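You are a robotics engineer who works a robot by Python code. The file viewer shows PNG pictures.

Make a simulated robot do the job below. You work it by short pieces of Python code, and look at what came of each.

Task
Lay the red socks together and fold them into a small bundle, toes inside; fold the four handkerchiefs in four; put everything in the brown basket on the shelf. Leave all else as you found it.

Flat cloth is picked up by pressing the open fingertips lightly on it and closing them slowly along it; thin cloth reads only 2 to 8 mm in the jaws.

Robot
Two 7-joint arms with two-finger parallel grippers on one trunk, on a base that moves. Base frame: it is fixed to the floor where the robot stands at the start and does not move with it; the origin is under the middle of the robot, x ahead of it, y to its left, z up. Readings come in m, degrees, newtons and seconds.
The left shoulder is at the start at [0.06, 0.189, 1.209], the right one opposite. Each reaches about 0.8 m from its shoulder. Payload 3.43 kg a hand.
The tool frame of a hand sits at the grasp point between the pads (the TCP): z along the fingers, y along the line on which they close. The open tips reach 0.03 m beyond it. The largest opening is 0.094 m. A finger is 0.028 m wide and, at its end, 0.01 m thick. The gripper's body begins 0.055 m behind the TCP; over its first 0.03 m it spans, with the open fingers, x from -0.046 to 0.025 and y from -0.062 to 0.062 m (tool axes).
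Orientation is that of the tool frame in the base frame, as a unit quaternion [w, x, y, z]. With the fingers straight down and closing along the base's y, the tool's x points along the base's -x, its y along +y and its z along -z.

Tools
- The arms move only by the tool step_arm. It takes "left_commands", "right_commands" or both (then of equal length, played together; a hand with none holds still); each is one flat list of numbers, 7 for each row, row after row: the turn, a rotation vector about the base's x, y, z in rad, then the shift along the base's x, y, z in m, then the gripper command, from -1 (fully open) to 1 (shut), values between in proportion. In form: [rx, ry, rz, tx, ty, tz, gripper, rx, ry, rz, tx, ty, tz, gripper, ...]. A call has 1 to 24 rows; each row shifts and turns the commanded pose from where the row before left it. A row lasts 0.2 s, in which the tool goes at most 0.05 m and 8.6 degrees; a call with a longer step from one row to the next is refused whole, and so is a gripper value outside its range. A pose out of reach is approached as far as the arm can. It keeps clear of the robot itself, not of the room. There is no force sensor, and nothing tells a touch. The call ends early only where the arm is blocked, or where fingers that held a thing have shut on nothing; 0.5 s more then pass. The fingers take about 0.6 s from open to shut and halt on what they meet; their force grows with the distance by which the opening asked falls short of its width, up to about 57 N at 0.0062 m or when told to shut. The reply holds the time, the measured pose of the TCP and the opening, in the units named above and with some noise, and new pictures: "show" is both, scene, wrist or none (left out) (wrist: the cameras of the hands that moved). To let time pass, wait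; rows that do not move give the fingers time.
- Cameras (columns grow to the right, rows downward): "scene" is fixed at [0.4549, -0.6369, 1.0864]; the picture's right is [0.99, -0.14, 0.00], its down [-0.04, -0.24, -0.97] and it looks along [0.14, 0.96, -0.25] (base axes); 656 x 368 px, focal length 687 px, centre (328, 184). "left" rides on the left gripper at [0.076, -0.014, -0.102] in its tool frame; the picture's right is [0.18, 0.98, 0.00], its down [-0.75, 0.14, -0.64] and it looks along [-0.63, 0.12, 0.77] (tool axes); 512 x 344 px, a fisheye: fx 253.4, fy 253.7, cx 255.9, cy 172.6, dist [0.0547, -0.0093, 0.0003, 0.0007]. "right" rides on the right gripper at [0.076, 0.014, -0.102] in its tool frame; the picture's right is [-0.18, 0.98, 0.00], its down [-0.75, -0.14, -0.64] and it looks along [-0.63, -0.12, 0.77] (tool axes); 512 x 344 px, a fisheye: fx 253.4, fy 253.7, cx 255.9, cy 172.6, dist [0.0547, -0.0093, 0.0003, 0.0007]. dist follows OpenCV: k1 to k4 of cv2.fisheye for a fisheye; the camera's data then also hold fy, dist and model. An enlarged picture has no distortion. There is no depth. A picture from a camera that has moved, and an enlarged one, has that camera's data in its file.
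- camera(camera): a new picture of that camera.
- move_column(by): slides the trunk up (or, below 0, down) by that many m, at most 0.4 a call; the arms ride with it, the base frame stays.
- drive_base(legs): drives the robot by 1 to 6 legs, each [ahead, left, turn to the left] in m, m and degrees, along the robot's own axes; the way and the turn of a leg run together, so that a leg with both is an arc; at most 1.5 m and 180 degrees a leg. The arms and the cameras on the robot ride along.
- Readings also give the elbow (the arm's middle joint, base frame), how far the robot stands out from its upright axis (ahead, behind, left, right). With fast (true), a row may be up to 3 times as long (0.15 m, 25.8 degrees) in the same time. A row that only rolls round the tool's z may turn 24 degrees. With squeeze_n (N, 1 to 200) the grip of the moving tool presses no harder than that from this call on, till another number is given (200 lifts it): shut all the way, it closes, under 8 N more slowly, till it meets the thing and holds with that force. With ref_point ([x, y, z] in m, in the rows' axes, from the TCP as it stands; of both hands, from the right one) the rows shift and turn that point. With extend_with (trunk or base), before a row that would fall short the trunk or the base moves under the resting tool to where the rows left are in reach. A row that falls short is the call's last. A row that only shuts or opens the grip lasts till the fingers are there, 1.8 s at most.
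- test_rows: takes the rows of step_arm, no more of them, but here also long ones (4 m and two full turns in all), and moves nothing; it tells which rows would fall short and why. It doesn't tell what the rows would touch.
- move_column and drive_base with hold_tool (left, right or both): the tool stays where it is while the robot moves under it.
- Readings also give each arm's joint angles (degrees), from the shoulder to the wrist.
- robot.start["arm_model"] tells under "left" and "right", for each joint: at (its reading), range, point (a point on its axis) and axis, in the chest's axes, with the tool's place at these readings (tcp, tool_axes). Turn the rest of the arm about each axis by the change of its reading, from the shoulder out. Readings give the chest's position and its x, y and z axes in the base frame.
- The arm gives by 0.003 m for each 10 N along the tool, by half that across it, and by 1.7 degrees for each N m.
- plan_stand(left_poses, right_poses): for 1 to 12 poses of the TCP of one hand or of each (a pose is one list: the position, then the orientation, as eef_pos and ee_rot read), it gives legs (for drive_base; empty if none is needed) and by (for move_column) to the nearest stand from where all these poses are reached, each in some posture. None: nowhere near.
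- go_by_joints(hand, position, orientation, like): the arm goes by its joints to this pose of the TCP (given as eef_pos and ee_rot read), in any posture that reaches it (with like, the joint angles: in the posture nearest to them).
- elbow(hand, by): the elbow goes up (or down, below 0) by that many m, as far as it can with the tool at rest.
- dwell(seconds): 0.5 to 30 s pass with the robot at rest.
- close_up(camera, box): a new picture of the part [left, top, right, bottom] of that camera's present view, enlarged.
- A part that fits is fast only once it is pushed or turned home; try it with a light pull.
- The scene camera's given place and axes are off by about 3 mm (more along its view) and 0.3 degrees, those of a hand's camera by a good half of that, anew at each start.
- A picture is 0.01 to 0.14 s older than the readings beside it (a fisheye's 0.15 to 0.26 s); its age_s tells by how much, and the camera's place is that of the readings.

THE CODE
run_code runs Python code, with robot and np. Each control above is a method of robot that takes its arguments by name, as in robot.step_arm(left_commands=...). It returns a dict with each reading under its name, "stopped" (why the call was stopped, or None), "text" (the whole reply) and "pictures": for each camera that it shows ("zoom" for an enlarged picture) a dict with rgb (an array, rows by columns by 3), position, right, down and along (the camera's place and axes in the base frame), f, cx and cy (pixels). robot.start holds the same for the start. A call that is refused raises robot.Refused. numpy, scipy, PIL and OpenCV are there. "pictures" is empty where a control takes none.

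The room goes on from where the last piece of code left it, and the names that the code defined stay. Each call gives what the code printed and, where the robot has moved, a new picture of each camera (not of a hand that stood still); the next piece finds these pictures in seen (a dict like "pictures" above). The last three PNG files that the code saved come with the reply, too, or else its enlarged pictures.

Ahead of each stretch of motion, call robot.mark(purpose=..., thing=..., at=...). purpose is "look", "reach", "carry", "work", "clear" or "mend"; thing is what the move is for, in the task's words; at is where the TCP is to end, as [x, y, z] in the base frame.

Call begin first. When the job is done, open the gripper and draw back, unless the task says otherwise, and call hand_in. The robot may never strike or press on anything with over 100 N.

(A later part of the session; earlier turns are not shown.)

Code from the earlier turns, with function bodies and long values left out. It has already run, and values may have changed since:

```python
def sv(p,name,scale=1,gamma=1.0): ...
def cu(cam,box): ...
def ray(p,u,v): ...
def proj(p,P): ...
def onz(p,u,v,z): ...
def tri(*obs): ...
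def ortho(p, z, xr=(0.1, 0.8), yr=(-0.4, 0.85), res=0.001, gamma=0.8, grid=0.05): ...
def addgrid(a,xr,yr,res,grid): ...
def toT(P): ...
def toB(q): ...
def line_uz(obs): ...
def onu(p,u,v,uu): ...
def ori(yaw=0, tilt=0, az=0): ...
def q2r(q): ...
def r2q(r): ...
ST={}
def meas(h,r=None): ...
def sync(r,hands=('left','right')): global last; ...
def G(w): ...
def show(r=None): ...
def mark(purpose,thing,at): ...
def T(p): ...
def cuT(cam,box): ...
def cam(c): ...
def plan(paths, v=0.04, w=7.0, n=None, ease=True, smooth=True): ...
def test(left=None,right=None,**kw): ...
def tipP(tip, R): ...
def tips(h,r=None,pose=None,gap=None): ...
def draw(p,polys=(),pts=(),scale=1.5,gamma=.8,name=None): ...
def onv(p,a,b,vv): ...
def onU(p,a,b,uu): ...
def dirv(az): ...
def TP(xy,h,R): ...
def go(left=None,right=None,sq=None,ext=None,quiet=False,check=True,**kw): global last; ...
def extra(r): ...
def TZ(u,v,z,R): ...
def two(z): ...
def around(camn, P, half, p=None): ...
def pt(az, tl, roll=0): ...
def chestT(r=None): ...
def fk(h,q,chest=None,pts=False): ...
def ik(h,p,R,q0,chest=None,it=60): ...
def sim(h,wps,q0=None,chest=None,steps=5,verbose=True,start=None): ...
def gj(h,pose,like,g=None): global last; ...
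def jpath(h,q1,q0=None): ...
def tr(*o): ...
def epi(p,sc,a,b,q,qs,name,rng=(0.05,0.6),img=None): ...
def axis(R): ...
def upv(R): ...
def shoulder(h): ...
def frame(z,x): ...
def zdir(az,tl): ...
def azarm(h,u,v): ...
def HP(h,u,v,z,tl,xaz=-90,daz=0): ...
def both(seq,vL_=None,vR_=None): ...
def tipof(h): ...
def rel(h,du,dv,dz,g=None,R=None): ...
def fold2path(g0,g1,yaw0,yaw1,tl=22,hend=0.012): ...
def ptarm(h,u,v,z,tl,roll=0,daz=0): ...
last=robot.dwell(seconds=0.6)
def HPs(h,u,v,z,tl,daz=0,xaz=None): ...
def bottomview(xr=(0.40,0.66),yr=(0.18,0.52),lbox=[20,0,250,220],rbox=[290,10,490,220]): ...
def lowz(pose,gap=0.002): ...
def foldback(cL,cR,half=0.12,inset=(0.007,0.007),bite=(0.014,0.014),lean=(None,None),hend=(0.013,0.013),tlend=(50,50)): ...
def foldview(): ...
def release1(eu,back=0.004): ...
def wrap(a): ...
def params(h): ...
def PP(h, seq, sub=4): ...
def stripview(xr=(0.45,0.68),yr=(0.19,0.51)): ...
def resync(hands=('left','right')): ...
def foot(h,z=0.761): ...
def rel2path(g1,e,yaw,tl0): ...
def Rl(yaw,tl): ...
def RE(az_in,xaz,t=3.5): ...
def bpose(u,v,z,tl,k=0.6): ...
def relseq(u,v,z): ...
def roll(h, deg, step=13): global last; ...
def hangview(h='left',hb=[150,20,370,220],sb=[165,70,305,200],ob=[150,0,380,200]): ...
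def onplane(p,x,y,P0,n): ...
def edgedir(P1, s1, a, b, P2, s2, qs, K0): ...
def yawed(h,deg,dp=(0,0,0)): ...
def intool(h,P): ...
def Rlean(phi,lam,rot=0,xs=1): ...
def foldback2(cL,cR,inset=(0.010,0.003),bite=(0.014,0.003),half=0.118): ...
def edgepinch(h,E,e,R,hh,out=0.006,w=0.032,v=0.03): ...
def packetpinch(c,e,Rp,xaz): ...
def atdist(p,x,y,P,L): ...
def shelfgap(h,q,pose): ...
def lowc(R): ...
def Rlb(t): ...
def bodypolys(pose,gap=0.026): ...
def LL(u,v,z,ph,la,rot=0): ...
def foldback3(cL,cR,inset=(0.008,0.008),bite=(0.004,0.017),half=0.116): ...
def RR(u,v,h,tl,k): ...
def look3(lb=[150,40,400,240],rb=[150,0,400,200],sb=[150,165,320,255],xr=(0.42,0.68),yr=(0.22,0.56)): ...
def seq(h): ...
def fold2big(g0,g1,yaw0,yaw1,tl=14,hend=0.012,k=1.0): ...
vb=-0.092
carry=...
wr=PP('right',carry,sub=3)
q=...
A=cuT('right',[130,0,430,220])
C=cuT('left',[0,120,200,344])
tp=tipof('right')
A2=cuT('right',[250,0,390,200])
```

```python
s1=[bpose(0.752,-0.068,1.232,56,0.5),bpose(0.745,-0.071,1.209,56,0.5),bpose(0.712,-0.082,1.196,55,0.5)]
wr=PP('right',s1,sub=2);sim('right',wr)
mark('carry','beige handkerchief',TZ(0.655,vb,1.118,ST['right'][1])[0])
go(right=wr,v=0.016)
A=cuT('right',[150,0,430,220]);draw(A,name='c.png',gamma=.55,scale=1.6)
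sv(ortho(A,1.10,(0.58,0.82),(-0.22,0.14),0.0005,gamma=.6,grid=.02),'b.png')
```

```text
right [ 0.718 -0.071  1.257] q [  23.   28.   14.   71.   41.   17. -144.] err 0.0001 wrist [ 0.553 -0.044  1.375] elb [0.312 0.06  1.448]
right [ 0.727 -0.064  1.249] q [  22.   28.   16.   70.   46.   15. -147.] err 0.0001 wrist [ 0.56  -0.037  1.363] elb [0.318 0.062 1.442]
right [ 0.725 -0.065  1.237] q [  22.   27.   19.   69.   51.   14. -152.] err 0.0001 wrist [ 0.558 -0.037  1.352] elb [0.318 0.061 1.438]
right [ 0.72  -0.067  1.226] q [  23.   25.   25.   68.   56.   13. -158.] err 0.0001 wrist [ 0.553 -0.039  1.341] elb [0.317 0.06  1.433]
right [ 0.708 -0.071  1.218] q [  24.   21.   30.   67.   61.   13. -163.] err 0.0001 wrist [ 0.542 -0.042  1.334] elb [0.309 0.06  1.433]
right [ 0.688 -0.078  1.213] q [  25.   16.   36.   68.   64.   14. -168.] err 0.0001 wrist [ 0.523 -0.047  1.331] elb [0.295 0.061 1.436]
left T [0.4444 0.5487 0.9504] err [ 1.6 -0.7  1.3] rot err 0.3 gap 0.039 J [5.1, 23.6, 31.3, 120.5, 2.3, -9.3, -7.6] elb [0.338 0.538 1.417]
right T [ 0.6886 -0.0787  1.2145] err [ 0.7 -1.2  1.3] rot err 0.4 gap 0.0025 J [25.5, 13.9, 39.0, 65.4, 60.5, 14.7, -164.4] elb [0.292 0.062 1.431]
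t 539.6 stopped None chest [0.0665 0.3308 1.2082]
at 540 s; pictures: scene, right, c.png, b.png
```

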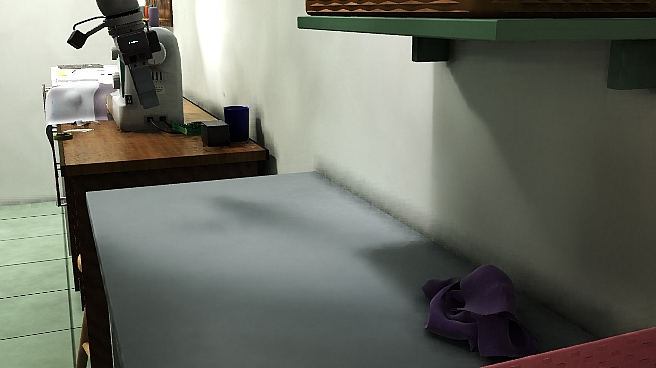

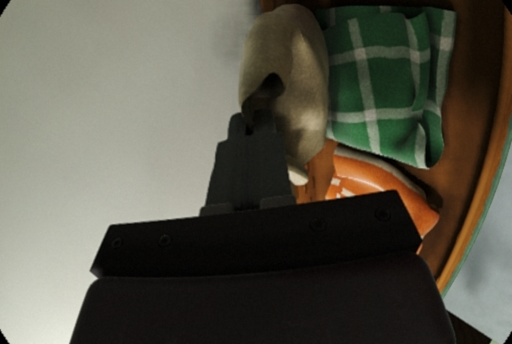

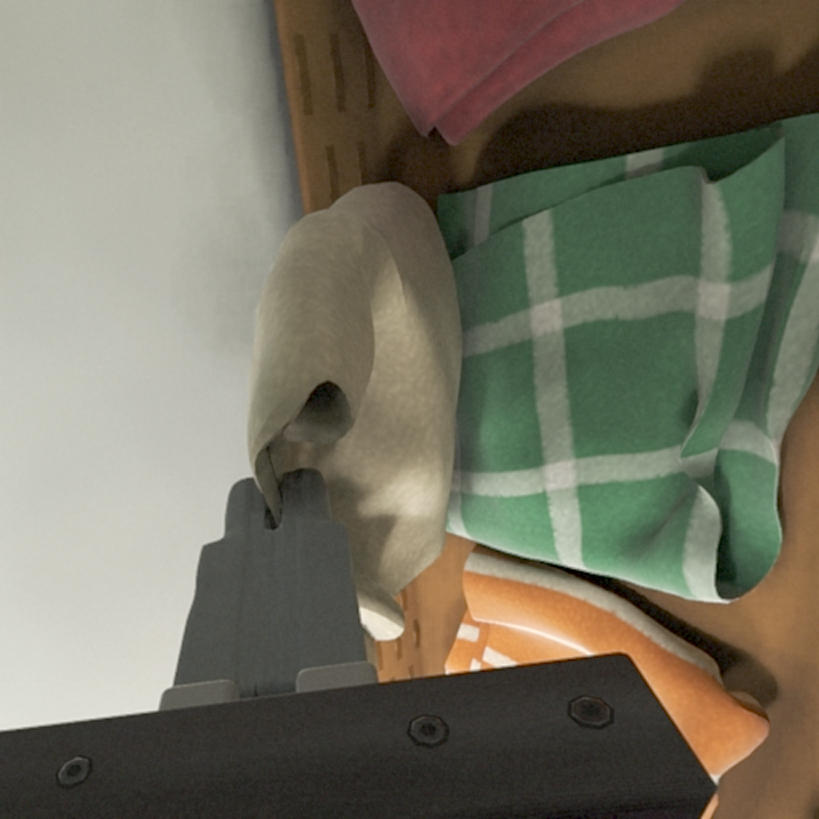

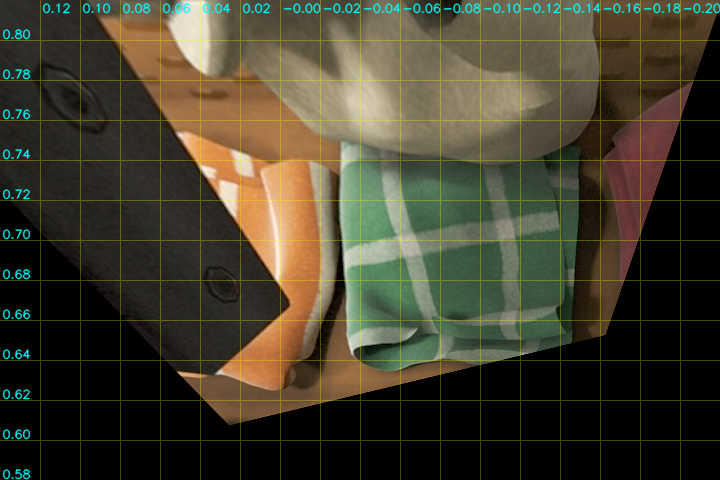

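```python
vb=-0.088
s2=[bpose(0.688,-0.086,1.168,47,0.52),bpose(0.666,vb,1.139,42,0.55),bpose(0.648,vb,1.116,40,0.58)]
wr=PP('right',s2,sub=2);q=np.array(last['right_joint angles'])
for w_ in wr:
    q=sim('right',[w_],q0=q,verbose=False)[1];print((w_[0]+.03*axis(w_[1])).round(3),q.round(),shelfgap('right',q,w_),lowz(w_))
t=test(right=wr,v=0.016)
```

```text
[ 0.7   -0.084  1.182] [  26.   18.   31.   72.   50.   15. -156.] 0.128 (0.4254, 0.4134, 0.483)
[ 0.688 -0.086  1.168] [  26.   20.   27.   75.   44.   17. -151.] 0.119 (0.4177, 0.3997, 0.475)
[ 0.677 -0.087  1.153] [  27.   20.   26.   77.   40.   18. -148.] 0.109 (0.4082, 0.3853, 0.465)
[ 0.666 -0.088  1.139] [  27.   20.   27.   78.   39.   18. -148.] 0.097 (0.3979, 0.3714, 0.454)
[ 0.657 -0.088  1.127] [  28.   20.   28.   79.   40.   18. -150.] 0.087 (0.3881, 0.3595, 0.443)
[ 0.648 -0.088  1.116] [  28.   19.   30.   79.   43.   18. -153.] 0.078 (0.3787, 0.3488, 0.433)
N 7 every row is in reach
at 540 s; pictures: scene
```

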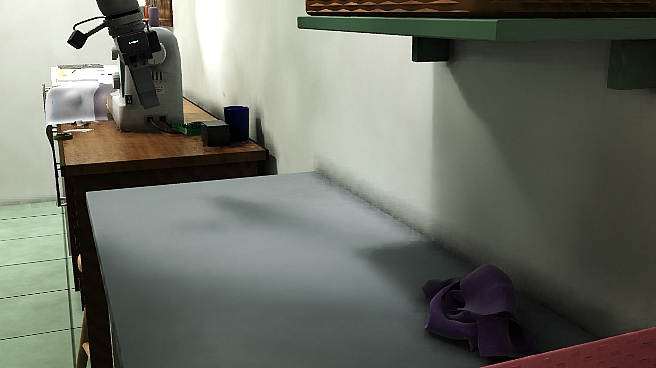

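```python
go(right=wr,v=0.016)
A=cuT('right',[110,0,400,220]);draw(A,name='c.png',gamma=.55,scale=1.6)
sv(ortho(A,1.11,(0.58,0.82),(-0.22,0.14),0.0005,gamma=.6,grid=.02),'b.png')
```

```text
left T [0.4443 0.5487 0.9505] err [ 1.5 -0.6  1.4] rot err 0.4 gap 0.039 J [5.1, 23.6, 31.3, 120.5, 2.3, -9.4, -7.6] elb [0.338 0.538 1.417]
right T [ 0.6288 -0.0855  1.1411] err [-0.2 -0.9  2.1] rot err 0.1 gap 0.0025 J [28.6, 17.6, 31.4, 78.9, 42.6, 18.0, -153.4] elb [0.291 0.05  1.438]
t 542.2 stopped None chest [0.0664 0.3308 1.2082]
at 542 s; pictures: scene, right, c.png, b.png
```

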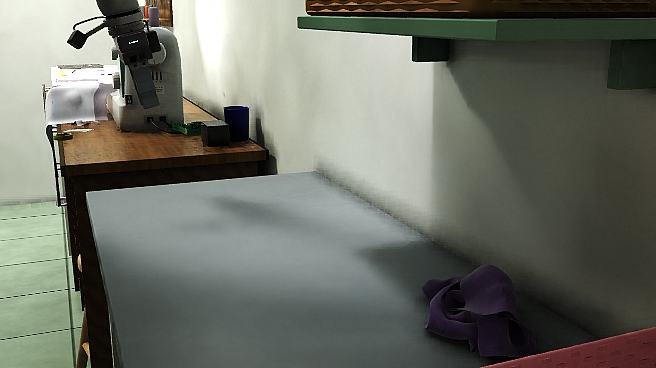

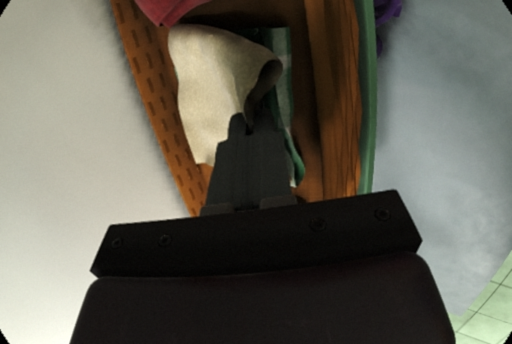

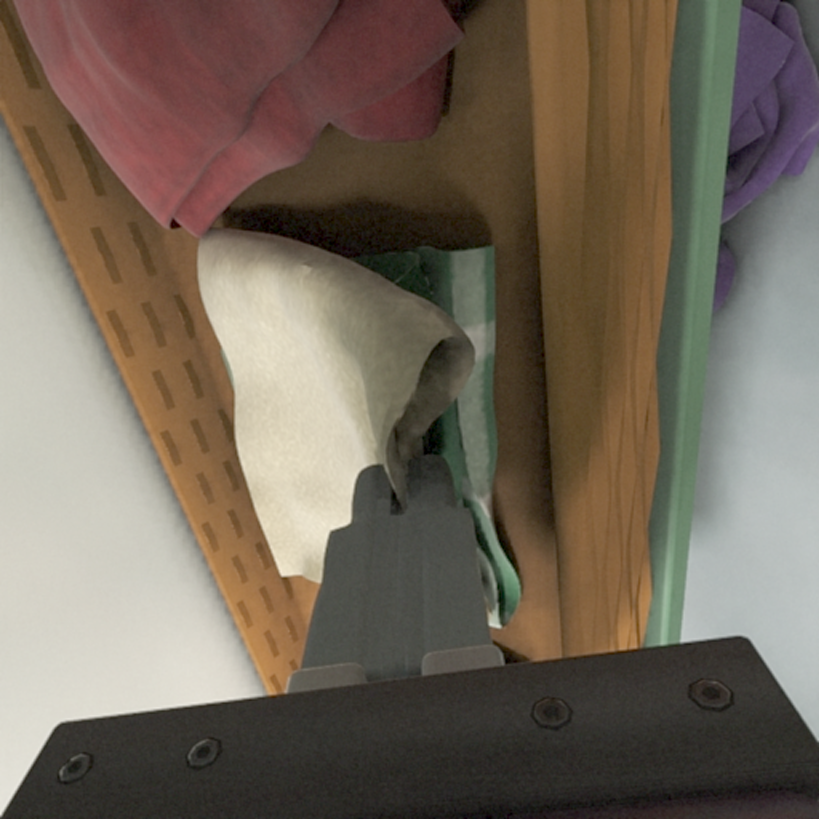

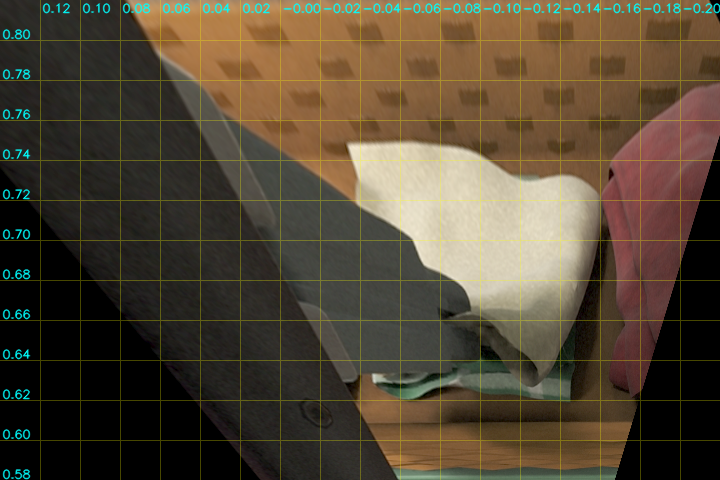

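```python
s3=[bpose(0.647,vb,1.117,38,.58)+(G(.008),),bpose(0.643,vb,1.120,34,.58)+(G(.016),),bpose(0.631,vb,1.135,32,.55)+(G(.018),),bpose(0.616,vb,1.170,33,0.4)+(G(.018),),(0.60,vb,1.205,36,-90,0,G(.018))]
wr=PP('right',s3,sub=1);q=np.array(last['right_joint angles'])
for w_ in wr:
    q=sim('right',[w_],q0=q,verbose=False)[1];print((w_[0]+.03*axis(w_[1])).round(3),q.round(),shelfgap('right',q,w_))
mark('clear','beige handkerchief',wr[-1][0])
go(right=wr,n=[2,2.5,2.5,2.5,2.5])
A=cuT('right',[60,0,400,220]);draw(A,name='c.png',gamma=.55,scale=1.6)
sv(ortho(A,1.11,(0.58,0.82),(-0.30,0.14),0.0005,gamma=.6,grid=.02),'b.png')
```

```text
[ 0.647 -0.088  1.117] [  28.   20.   27.   80.   35.   19. -146.] 0.081
[ 0.643 -0.088  1.12 ] [  28.   23.   22.   80.   25.   24. -136.] 0.089
[ 0.631 -0.088  1.135] [  28.   22.   20.   81.   20.   28. -131.] 0.107
[ 0.616 -0.088  1.17 ] [  28.   16.   19.   84.   15.   29. -127.] 0.143
[ 0.6   -0.088  1.205] [  26.   10.   18.   89.   -0.   27. -111.] 0.178
left T [0.4445 0.5487 0.9504] err [ 1.8 -0.6  1.3] rot err 0.4 gap 0.039 J [5.1, 23.6, 31.2, 120.5, 2.3, -9.3, -7.6] elb [0.338 0.538 1.417]
right T [ 0.5846 -0.0806  1.2318] err [ 0.5 -0.3  2.5] rot err 0.2 gap 0.017 J [25.9, 9.8, 18.1, 88.8, 1.0, 27.1, -112.5] elb [0.242 0.084 1.489]
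t 545.1 stopped None chest [0.0663 0.331  1.2082]
at 545 s; pictures: scene, right, c.png, b.png
```

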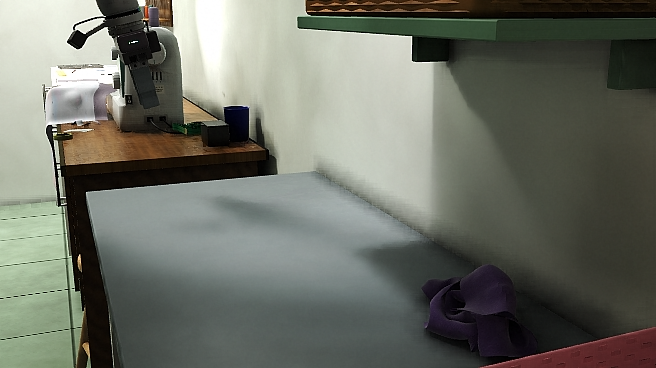

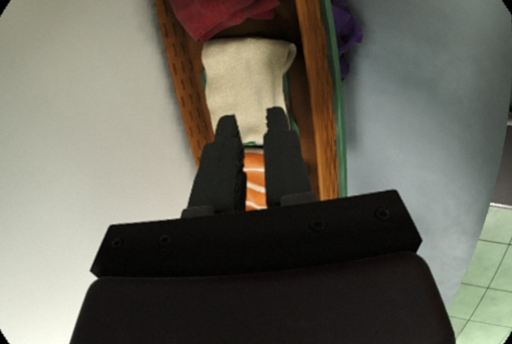

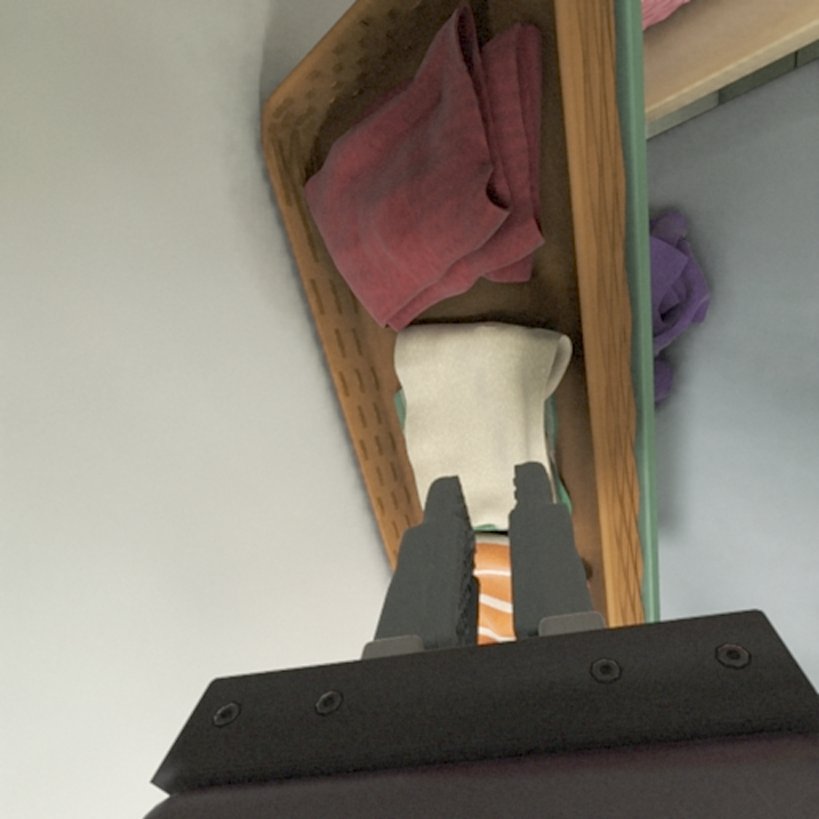

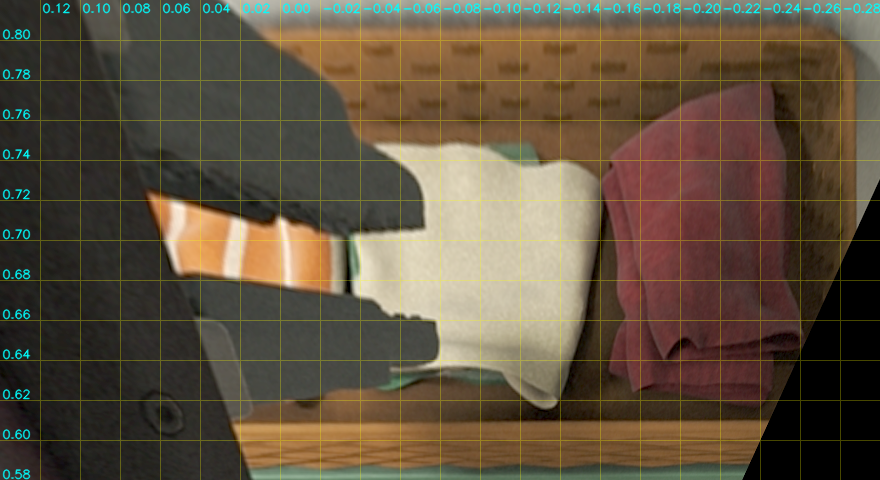

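```python
B=cuT('scene',[410,255,550,368]);draw(B,name='b.png',gamma=.45,scale=1.6)
C=cuT('left',[0,140,60,200]);draw(C,name='c.png',gamma=.45,scale=1.6)
sv(ortho(B,.77,(0.60,0.80),(-0.30,0.0),0.0005,gamma=.5,grid=.02),'a.png')
```

```text
at 545 s; pictures: b.png, c.png, a.png
```

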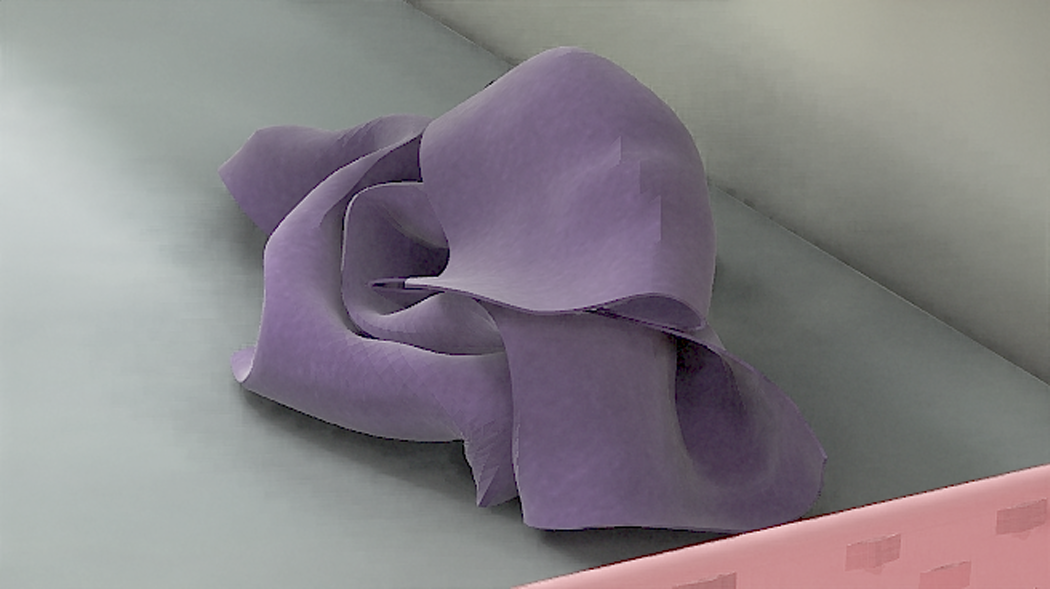

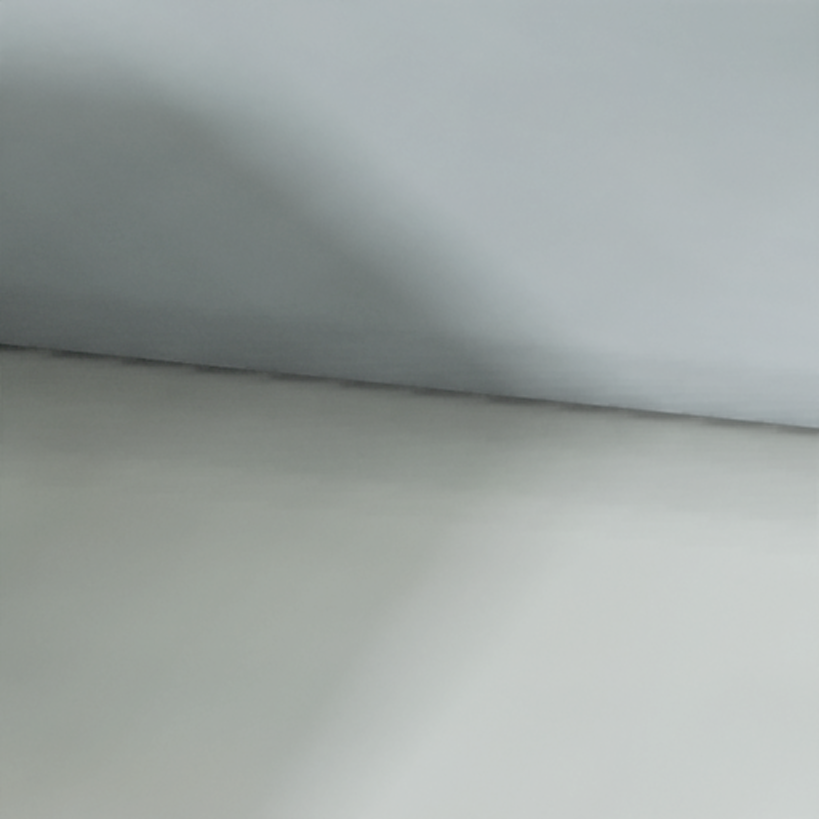

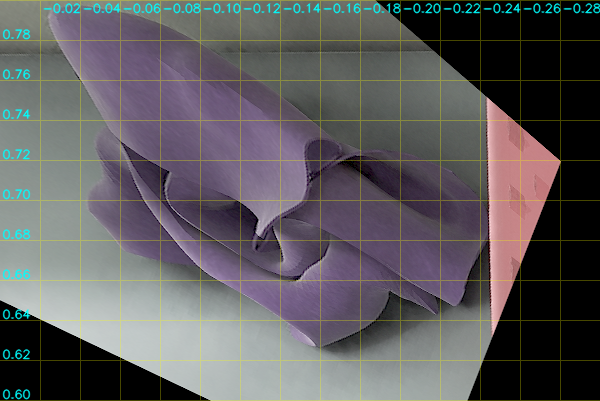

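```python
s4=[(0.548,-0.08,1.175,38,-90,0,G(.02)),(0.525,-0.075,1.05,42,-90,0,G(.02)),(0.54,-0.08,0.93,47,-90,0,G(.02)),(0.595,-0.095,0.862,52,-90,0,G(.02))]
wr=PP('right',s4,sub=3);q=np.array(last['right_joint angles'])
for w_ in wr:
    q=sim('right',[w_],q0=q,verbose=False)[1];bp=np.vstack(bodypolys(w_[:2],.02));print((w_[0]+.03*axis(w_[1])).round(3),q.round(),shelfgap('right',q,w_),bp[:,0].max().round(3),bp[:,2].max().round(3))
t=test(right=wr,v=0.04)
```

```text
[ 0.579 -0.085  1.201] [  26.    6.   20.   94.   -0.   24. -112.] 0.181 0.596 1.333
[ 0.561 -0.082  1.19 ] [  27.    2.   22.   99.   -0.   19. -112.] 0.179 0.578 1.322
[ 0.548 -0.08   1.175] [  27.    0.   24.  103.   -0.   15. -112.] 0.174 0.564 1.307
[ 0.537 -0.078  1.144] [  28.   -1.   28.  107.   -0.    6. -112.] 0.158 0.554 1.276
[ 0.529 -0.076  1.097] [  28.    1.   34.  110.    0.   -5. -112.] 0.14 0.545 1.228
[ 0.525 -0.075  1.05 ] [  28.    5.   40.  110.    0.  -17. -112.] 0.133 0.541 1.18
[ 0.527 -0.076  1.007] [  28.   11.   44.  107.    0.  -26. -111.] 0.133 0.542 1.137
[ 0.533 -0.078  0.965] [  28.   19.   48.  102.    0.  -34. -111.] 0.131 0.548 1.093
[ 0.54 -0.08  0.93] [  28.   26.   51.   96.    0.  -40. -110.] 0.137 0.555 1.057
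[ 0.552 -0.084  0.903] [  28.   33.   51.   90.    0.  -43. -109.] 0.144 0.566 1.029
[ 0.571 -0.089  0.879] [  27.   40.   51.   84.    0.  -44. -108.] 0.149 0.585 1.004
[ 0.595 -0.095  0.862] [  27.   46.   49.   77.    0.  -44. -107.] 0.15 0.608 0.985
N 12 every row is in reach
at 545 s; pictures: scene
```

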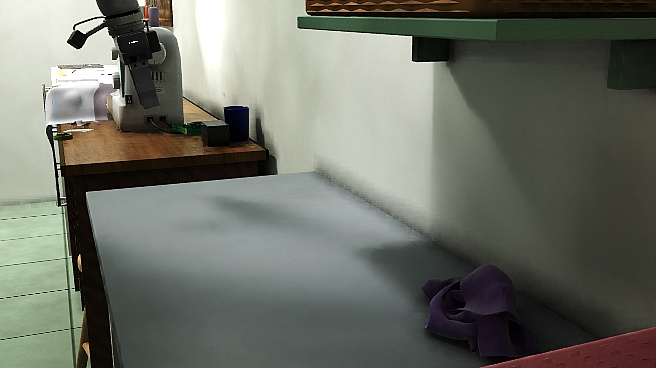

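```python
mark('reach','purple handkerchief',wr[-1][0])
go(right=wr,v=0.038)
A=cuT('right',[110,0,330,200]);draw(A,name='c.png',gamma=.45,scale=1.6)
B=cuT('scene',[410,255,550,368]);draw(B,name='b.png',gamma=.45,scale=1.6)
```

```text
left T [0.4442 0.5487 0.9506] err [ 1.4 -0.6  1.5] rot err 0.3 gap 0.039 J [5.1, 23.5, 31.3, 120.6, 2.2, -9.4, -7.5] elb [0.337 0.539 1.417]
right T [ 0.5728 -0.0846  0.8828] err [-1.1 -0.2  2.3] rot err 0.2 gap 0.02 J [26.9, 44.4, 50.8, 76.4, -0.4, -43.5, -107.0] elb [0.361 0.022 1.273]
t 548.0 stopped None chest [0.0665 0.3308 1.2082]
at 548 s; pictures: scene, right, c.png, b.png
```

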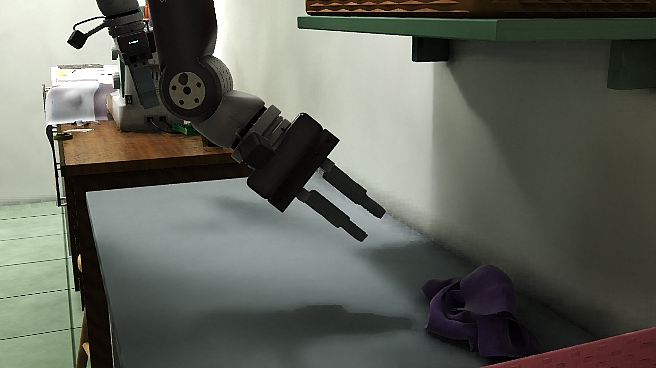

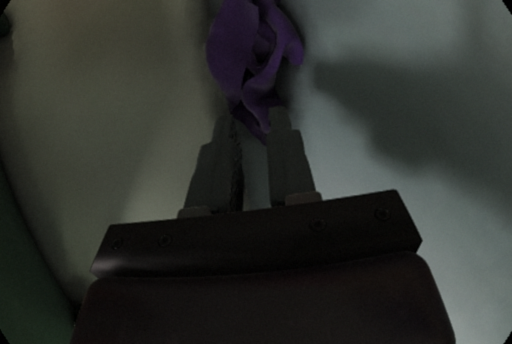

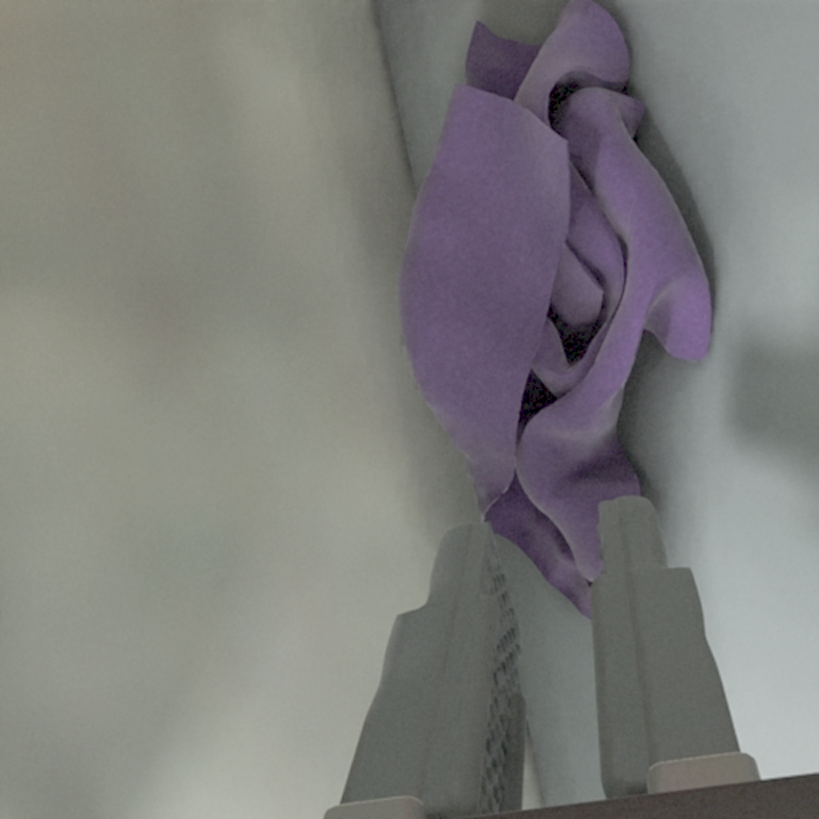

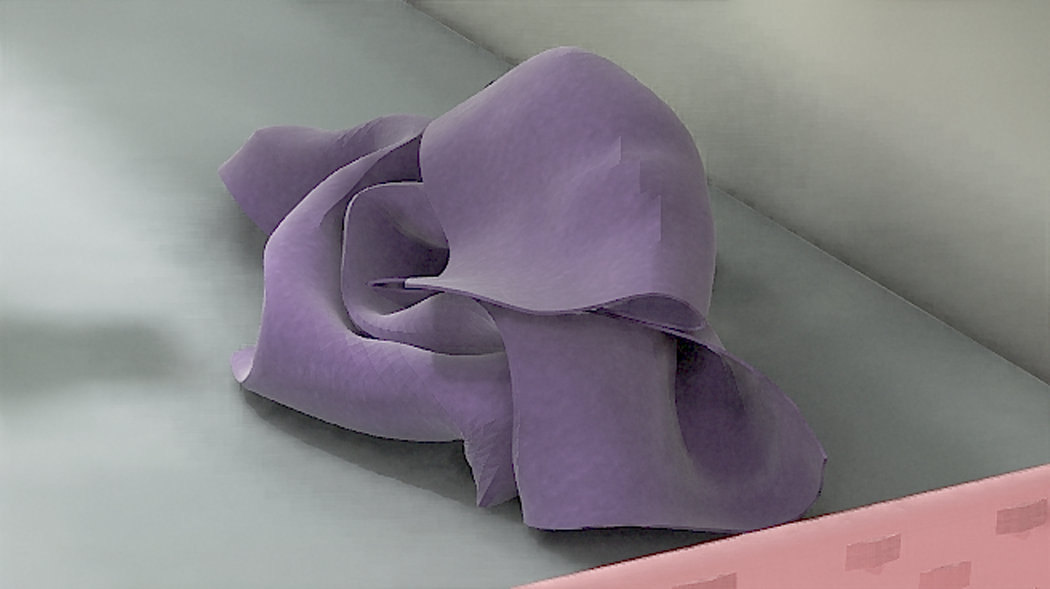

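```python
A1=cuT('right',[225,0,305,10]);draw(A1,name='c.png',gamma=.4,scale=1.6)
B1=cuT('scene',[440,290,510,330]);draw(B1,name='b.png',gamma=.4,scale=1.6)
A2=cuT('right',[215,70,295,150]);draw(A2,name='a.png',gamma=.4,scale=1.6)
print(tr((A,1.6,568,140),(B,1.6,372,285)))
```

```text
(array([ 0.6378, -0.1893,  0.804 ]), [0.0021, 0.0021])
at 548 s; pictures: c.png, b.png, a.png
```

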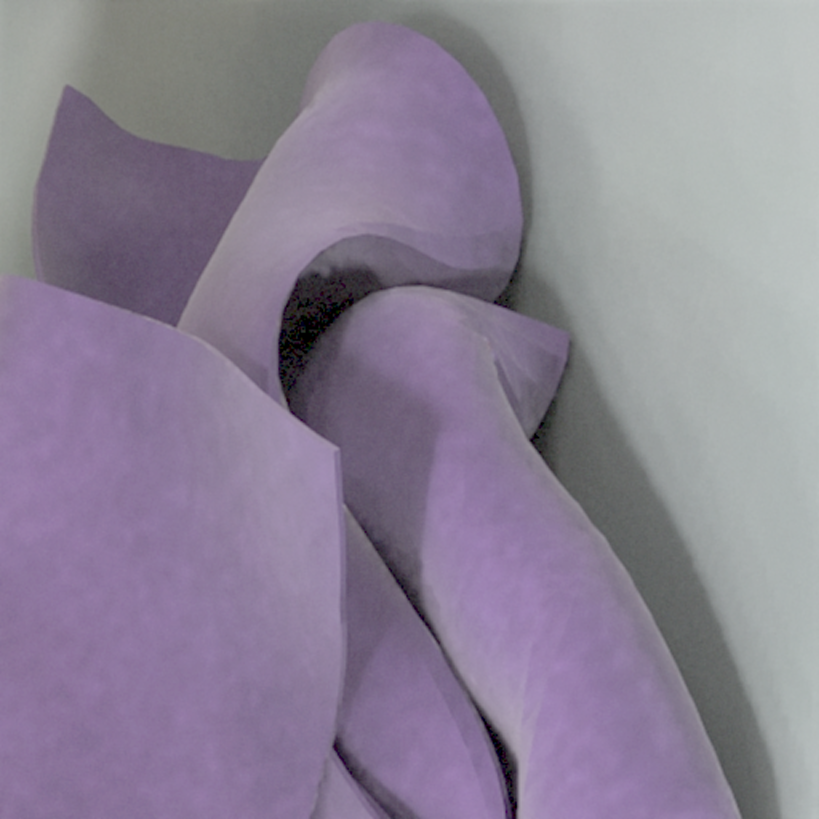

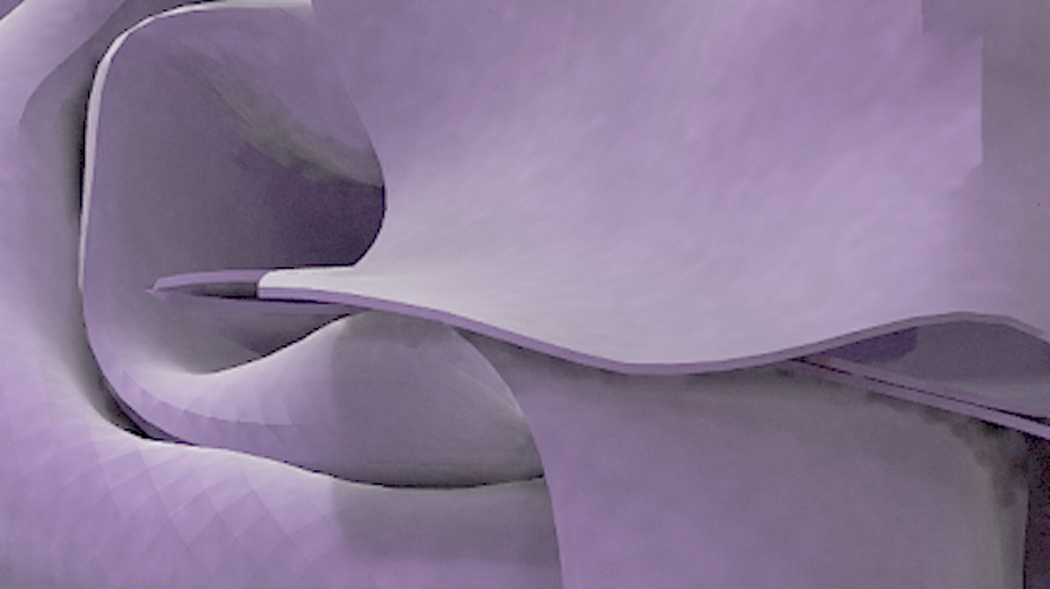

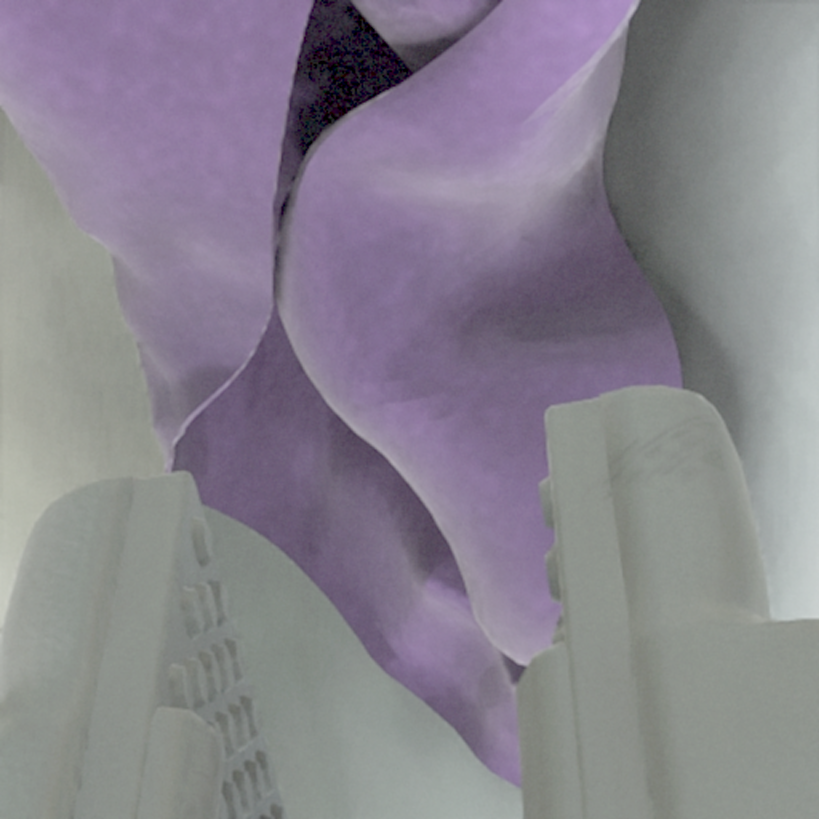

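```python
K,e=tr((A1,1.6,338,448),(B1,1.6,260,290));print(K,e)
print('edge to wall');edgedir(A1,1.6,(338,448),(190,335),B1,1.6,[(330,293),(400,305),(480,330),(550,352),(620,368)],K)
print('edge to wall2');edgedir(A1,1.6,(190,335),(10,277),B1,1.6,[(620,368),(750,362),(860,335),(960,316)],K)
print('edge to left');edgedir(A1,1.6,(338,448),(344,660),B1,1.6,[(220,276),(180,280),(152,290)],K)
# things under the flap
for a,b in [((345,510),(500,380)),((430,620),(480,485)),((490,340),(470,440))]:
    pass
Acam=A['position'];print(Acam,B['position'])
sv(np.hstack([ortho(A,.80,(0.58,0.76),(-0.26,-0.06),0.0004,gamma=.45,grid=.02),ortho(A,.78,(0.58,0.76),(-0.26,-0.06),0.0004,gamma=.45,grid=.02)]),'a.png')
```

```text
[ 0.643  -0.1907  0.8022] [0.0003, 0.0003]
edge to wall
(330, 293) [ 0.6464 -0.1935  0.8023] az -39.0 el 2.0 len 0.004
(400, 305) [ 0.65   -0.1964  0.8021] az -39.0 el -0.0 len 0.009
(480, 330) [ 0.6543 -0.1994  0.8009] az -38.0 el -5.0 len 0.014
(550, 352) [ 0.658  -0.2021  0.7999] az -37.0 el -7.0 len 0.019
(620, 368) [ 0.6616 -0.2049  0.7993] az -37.0 el -7.0 len 0.024
edge to wall2
(620, 368) [ 0.6611 -0.2056  0.7997] az -39.0 el -6.0 len 0.024
(750, 362) [ 0.6683 -0.2098  0.8008] az -37.0 el -3.0 len 0.032
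(860, 335) [ 0.6741 -0.2135  0.8033] az -36.0 el 2.0 len 0.039
(960, 316) [ 0.6794 -0.2168  0.8052] az -36.0 el 4.0 len 0.045
edge to left
(220, 276) [ 0.6342 -0.1991  0.808 ] az -136.0 el 25.0 len 0.014
(180, 280) [ 0.6242 -0.2101  0.814 ] az -134.0 el 24.0 len 0.029
(152, 290) [ 0.6161 -0.2198  0.8189] az -133.0 el 23.0 len 0.043
[ 0.471  -0.1199  0.9528] [ 0.2987 -0.7234  1.0864]
at 548 s; pictures: a.png
```

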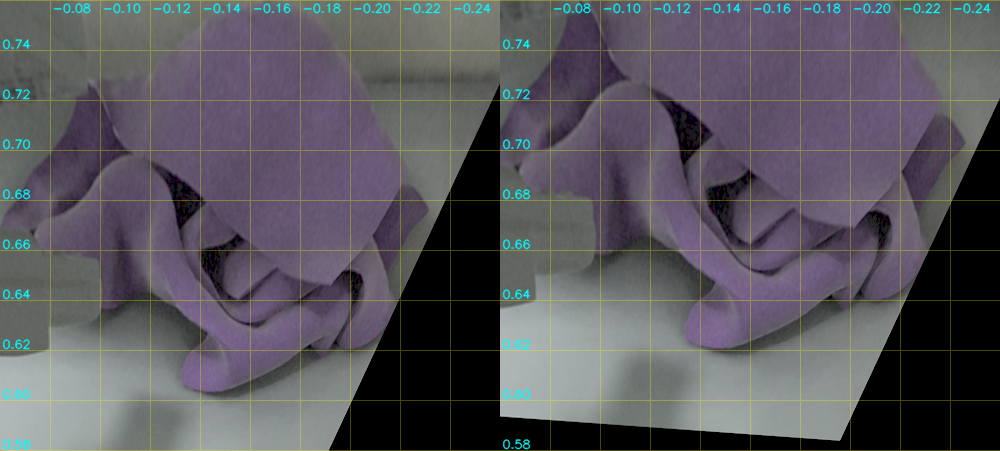

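```python
d=np.array([*dirv(-38),0]);lf=np.array([*dirv(52),0])
Rg=frame(zdir(-38,63),[*dirv(-128),0])
tg=K+0.017*d+0.007*lf+[0,0,-0.003];pre=K-0.016*d+0.007*lf+[0,0,0.004]
wr=[(tipP(pre-0.025*d+[0,0,0.018],Rg),Rg,G(.02)),(tipP(pre,Rg),Rg,G(.02))]
q=np.array(last['right_joint angles'])
for w_ in wr+[(tipP(tg,Rg),Rg)]:
    q=sim('right',[w_],q0=q,verbose=False)[1];print(q.round(),shelfgap('right',q,w_),lowz(w_,.02))
mark('reach','purple handkerchief, first corner',tipP(tg,Rg))
go(right=wr,v=[0.03,0.016])
A=cuT('right',[170,20,340,180]);draw(A,name='c.png',gamma=.45,scale=1.6,pts=[K])
B=cuT('scene',[400,265,530,350]);draw(B,name='b.png',gamma=.45,scale=1.6,pts=[K],polys=tips('right'))
print(intool('right',K))
```

```text
[ 28.  64.  46.  57.  12. -51. -93.] 0.175 (0.0485, 0.0474, 0.094)
[ 28.  72.  41.  50.  12. -47. -94.] 0.169 (0.0305, 0.0294, 0.076)
[ 29.  80.  34.  43.  12. -40. -95.] 0.158 (0.0235, 0.0224, 0.069)
left T [0.4442 0.5486 0.9506] err [ 1.4 -0.7  1.5] rot err 0.4 gap 0.039 J [5.1, 23.5, 31.3, 120.6, 2.2, -9.4, -7.5] elb [0.337 0.539 1.417]
right T [ 0.6132 -0.1598  0.8223] err [-0.4 -1.   2.5] rot err 0.5 gap 0.02 J [28.7, 71.0, 41.3, 51.5, 11.2, -46.8, -93.4] elb [0.373 0.006 1.168]
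t 549.6 stopped None chest [0.067  0.3305 1.2082]
[ 0.0059 -0.0017  0.017 ]
at 550 s; pictures: scene, right, c.png, b.png
```

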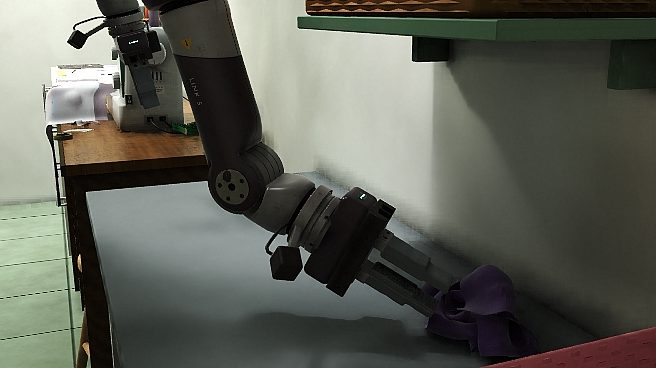

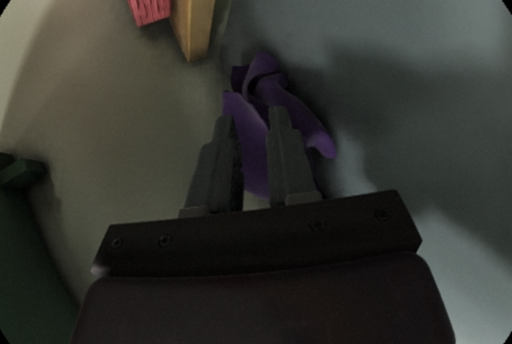

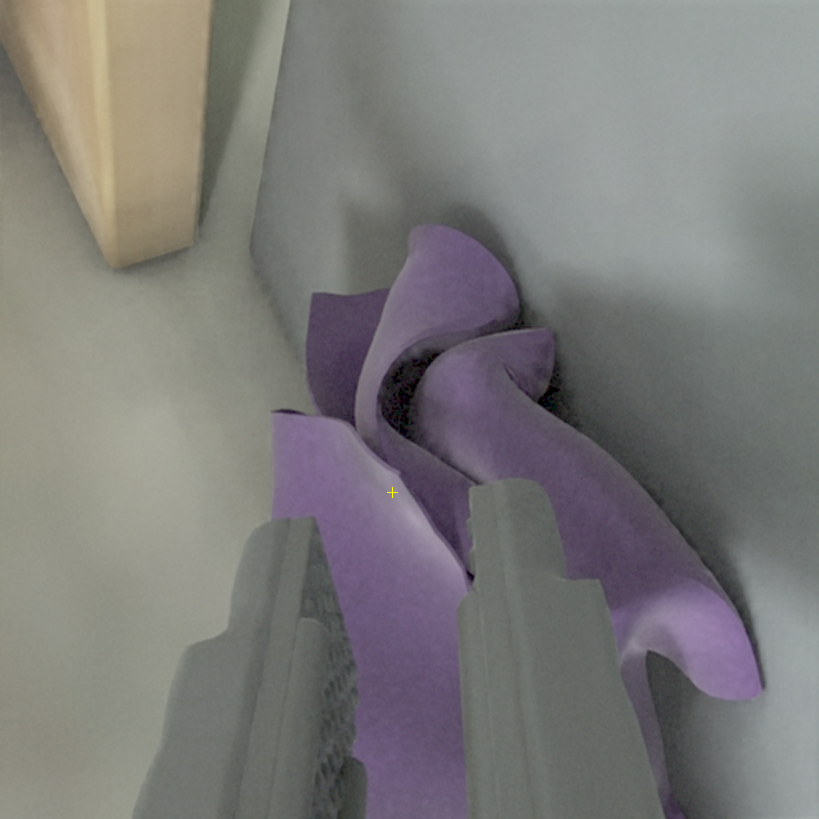

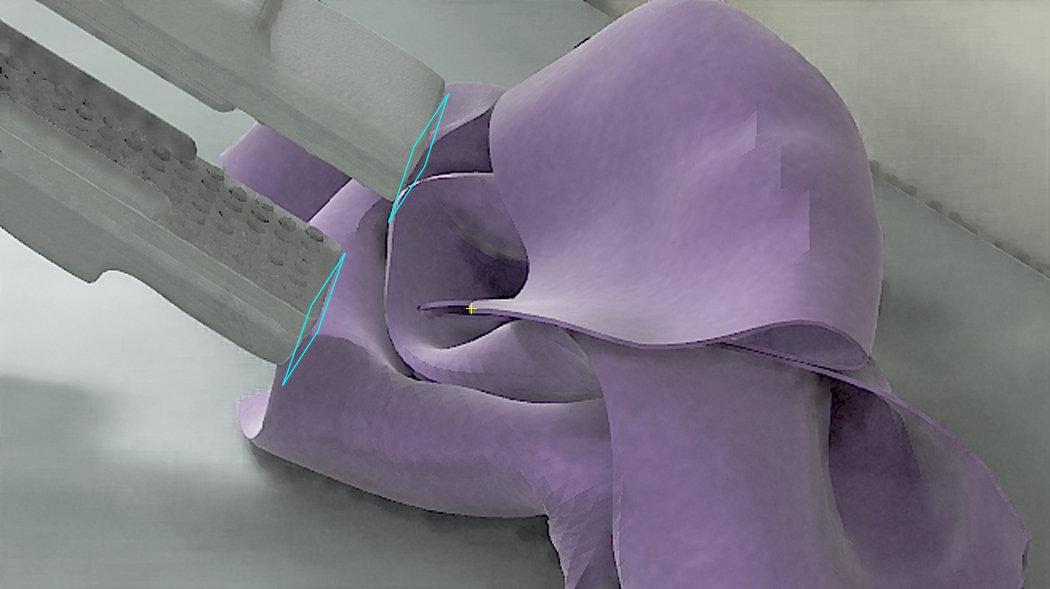

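```python
K2,e=tr((A,1.6,400,474),(B,1.6,471,308));print(K2,e,intool('right',K2))
for a in [(467,580),(440,535),(470,480),(467,600)]:
    X,e=tr((A,1.6,*a),(B,1.6,420,310));print(a,X,e,intool('right',X))
o,dd=ray(B,420/1.6,310/1.6)
L=[o+dd*t for t in np.arange(0.66,0.76,0.01)]
for X in L: print(X.round(3),(proj(A,X)*1.6).round(),(proj(A1,X)*1.6).round(),intool('right',X))
A3=cuT('right',[220,80,290,150]);draw(A3,name='c.png',gamma=.4,scale=1.6,pts=L)
draw(A1,name='a.png',gamma=.4,scale=1.6,pts=L)
```

```text
[ 0.6417 -0.1923  0.8017] [0.0013, 0.0013] [ 0.008  -0.0013  0.0172]
(467, 580) [ 0.645  -0.1745  0.7956] [0.0009, 0.0009] [-0.0081  0.008   0.0125]
(440, 535) [ 0.6404 -0.1818  0.7988] [0.0003, 0.0003] [0.0005 0.0048 0.0118]
(470, 480) [ 0.6366 -0.1858  0.7968] [0.0039, 0.0039] [0.006  0.0068 0.0123]
(467, 600) [ 0.6468 -0.1721  0.7953] [0.0018, 0.0018] [-0.0111  0.0083  0.0126]
[ 0.62  -0.214  0.816] [261. 305.] [334. -90.] [ 0.0387 -0.0121  0.0074]
[ 0.625 -0.207  0.812] [310. 366.] [355.  88.] [ 0.0297 -0.008   0.0084]
[ 0.63  -0.199  0.808] [355. 423.] [374. 250.] [ 0.0206 -0.0039  0.0095]
[ 0.634 -0.191  0.803] [397. 475.] [391. 396.] [0.0115 0.0001 0.0106]
[ 0.639 -0.183  0.799] [436. 523.] [406. 529.] [0.0024 0.0042 0.0116]
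[ 0.644 -0.176  0.795] [471. 568.] [420. 652.] [-0.0066  0.0083  0.0127]
[ 0.649 -0.168  0.791] [504. 609.] [433. 764.] [-0.0157  0.0123  0.0137]
[ 0.654 -0.16   0.787] [535. 648.] [445. 868.] [-0.0248  0.0164  0.0148]
[ 0.659 -0.153  0.783] [564. 683.] [457. 964.] [-0.0338  0.0205  0.0159]
[ 0.664 -0.145  0.779] [591. 717.] [ 467. 1053.] [-0.0429  0.0246  0.0169]
at 550 s; pictures: c.png, a.png
```

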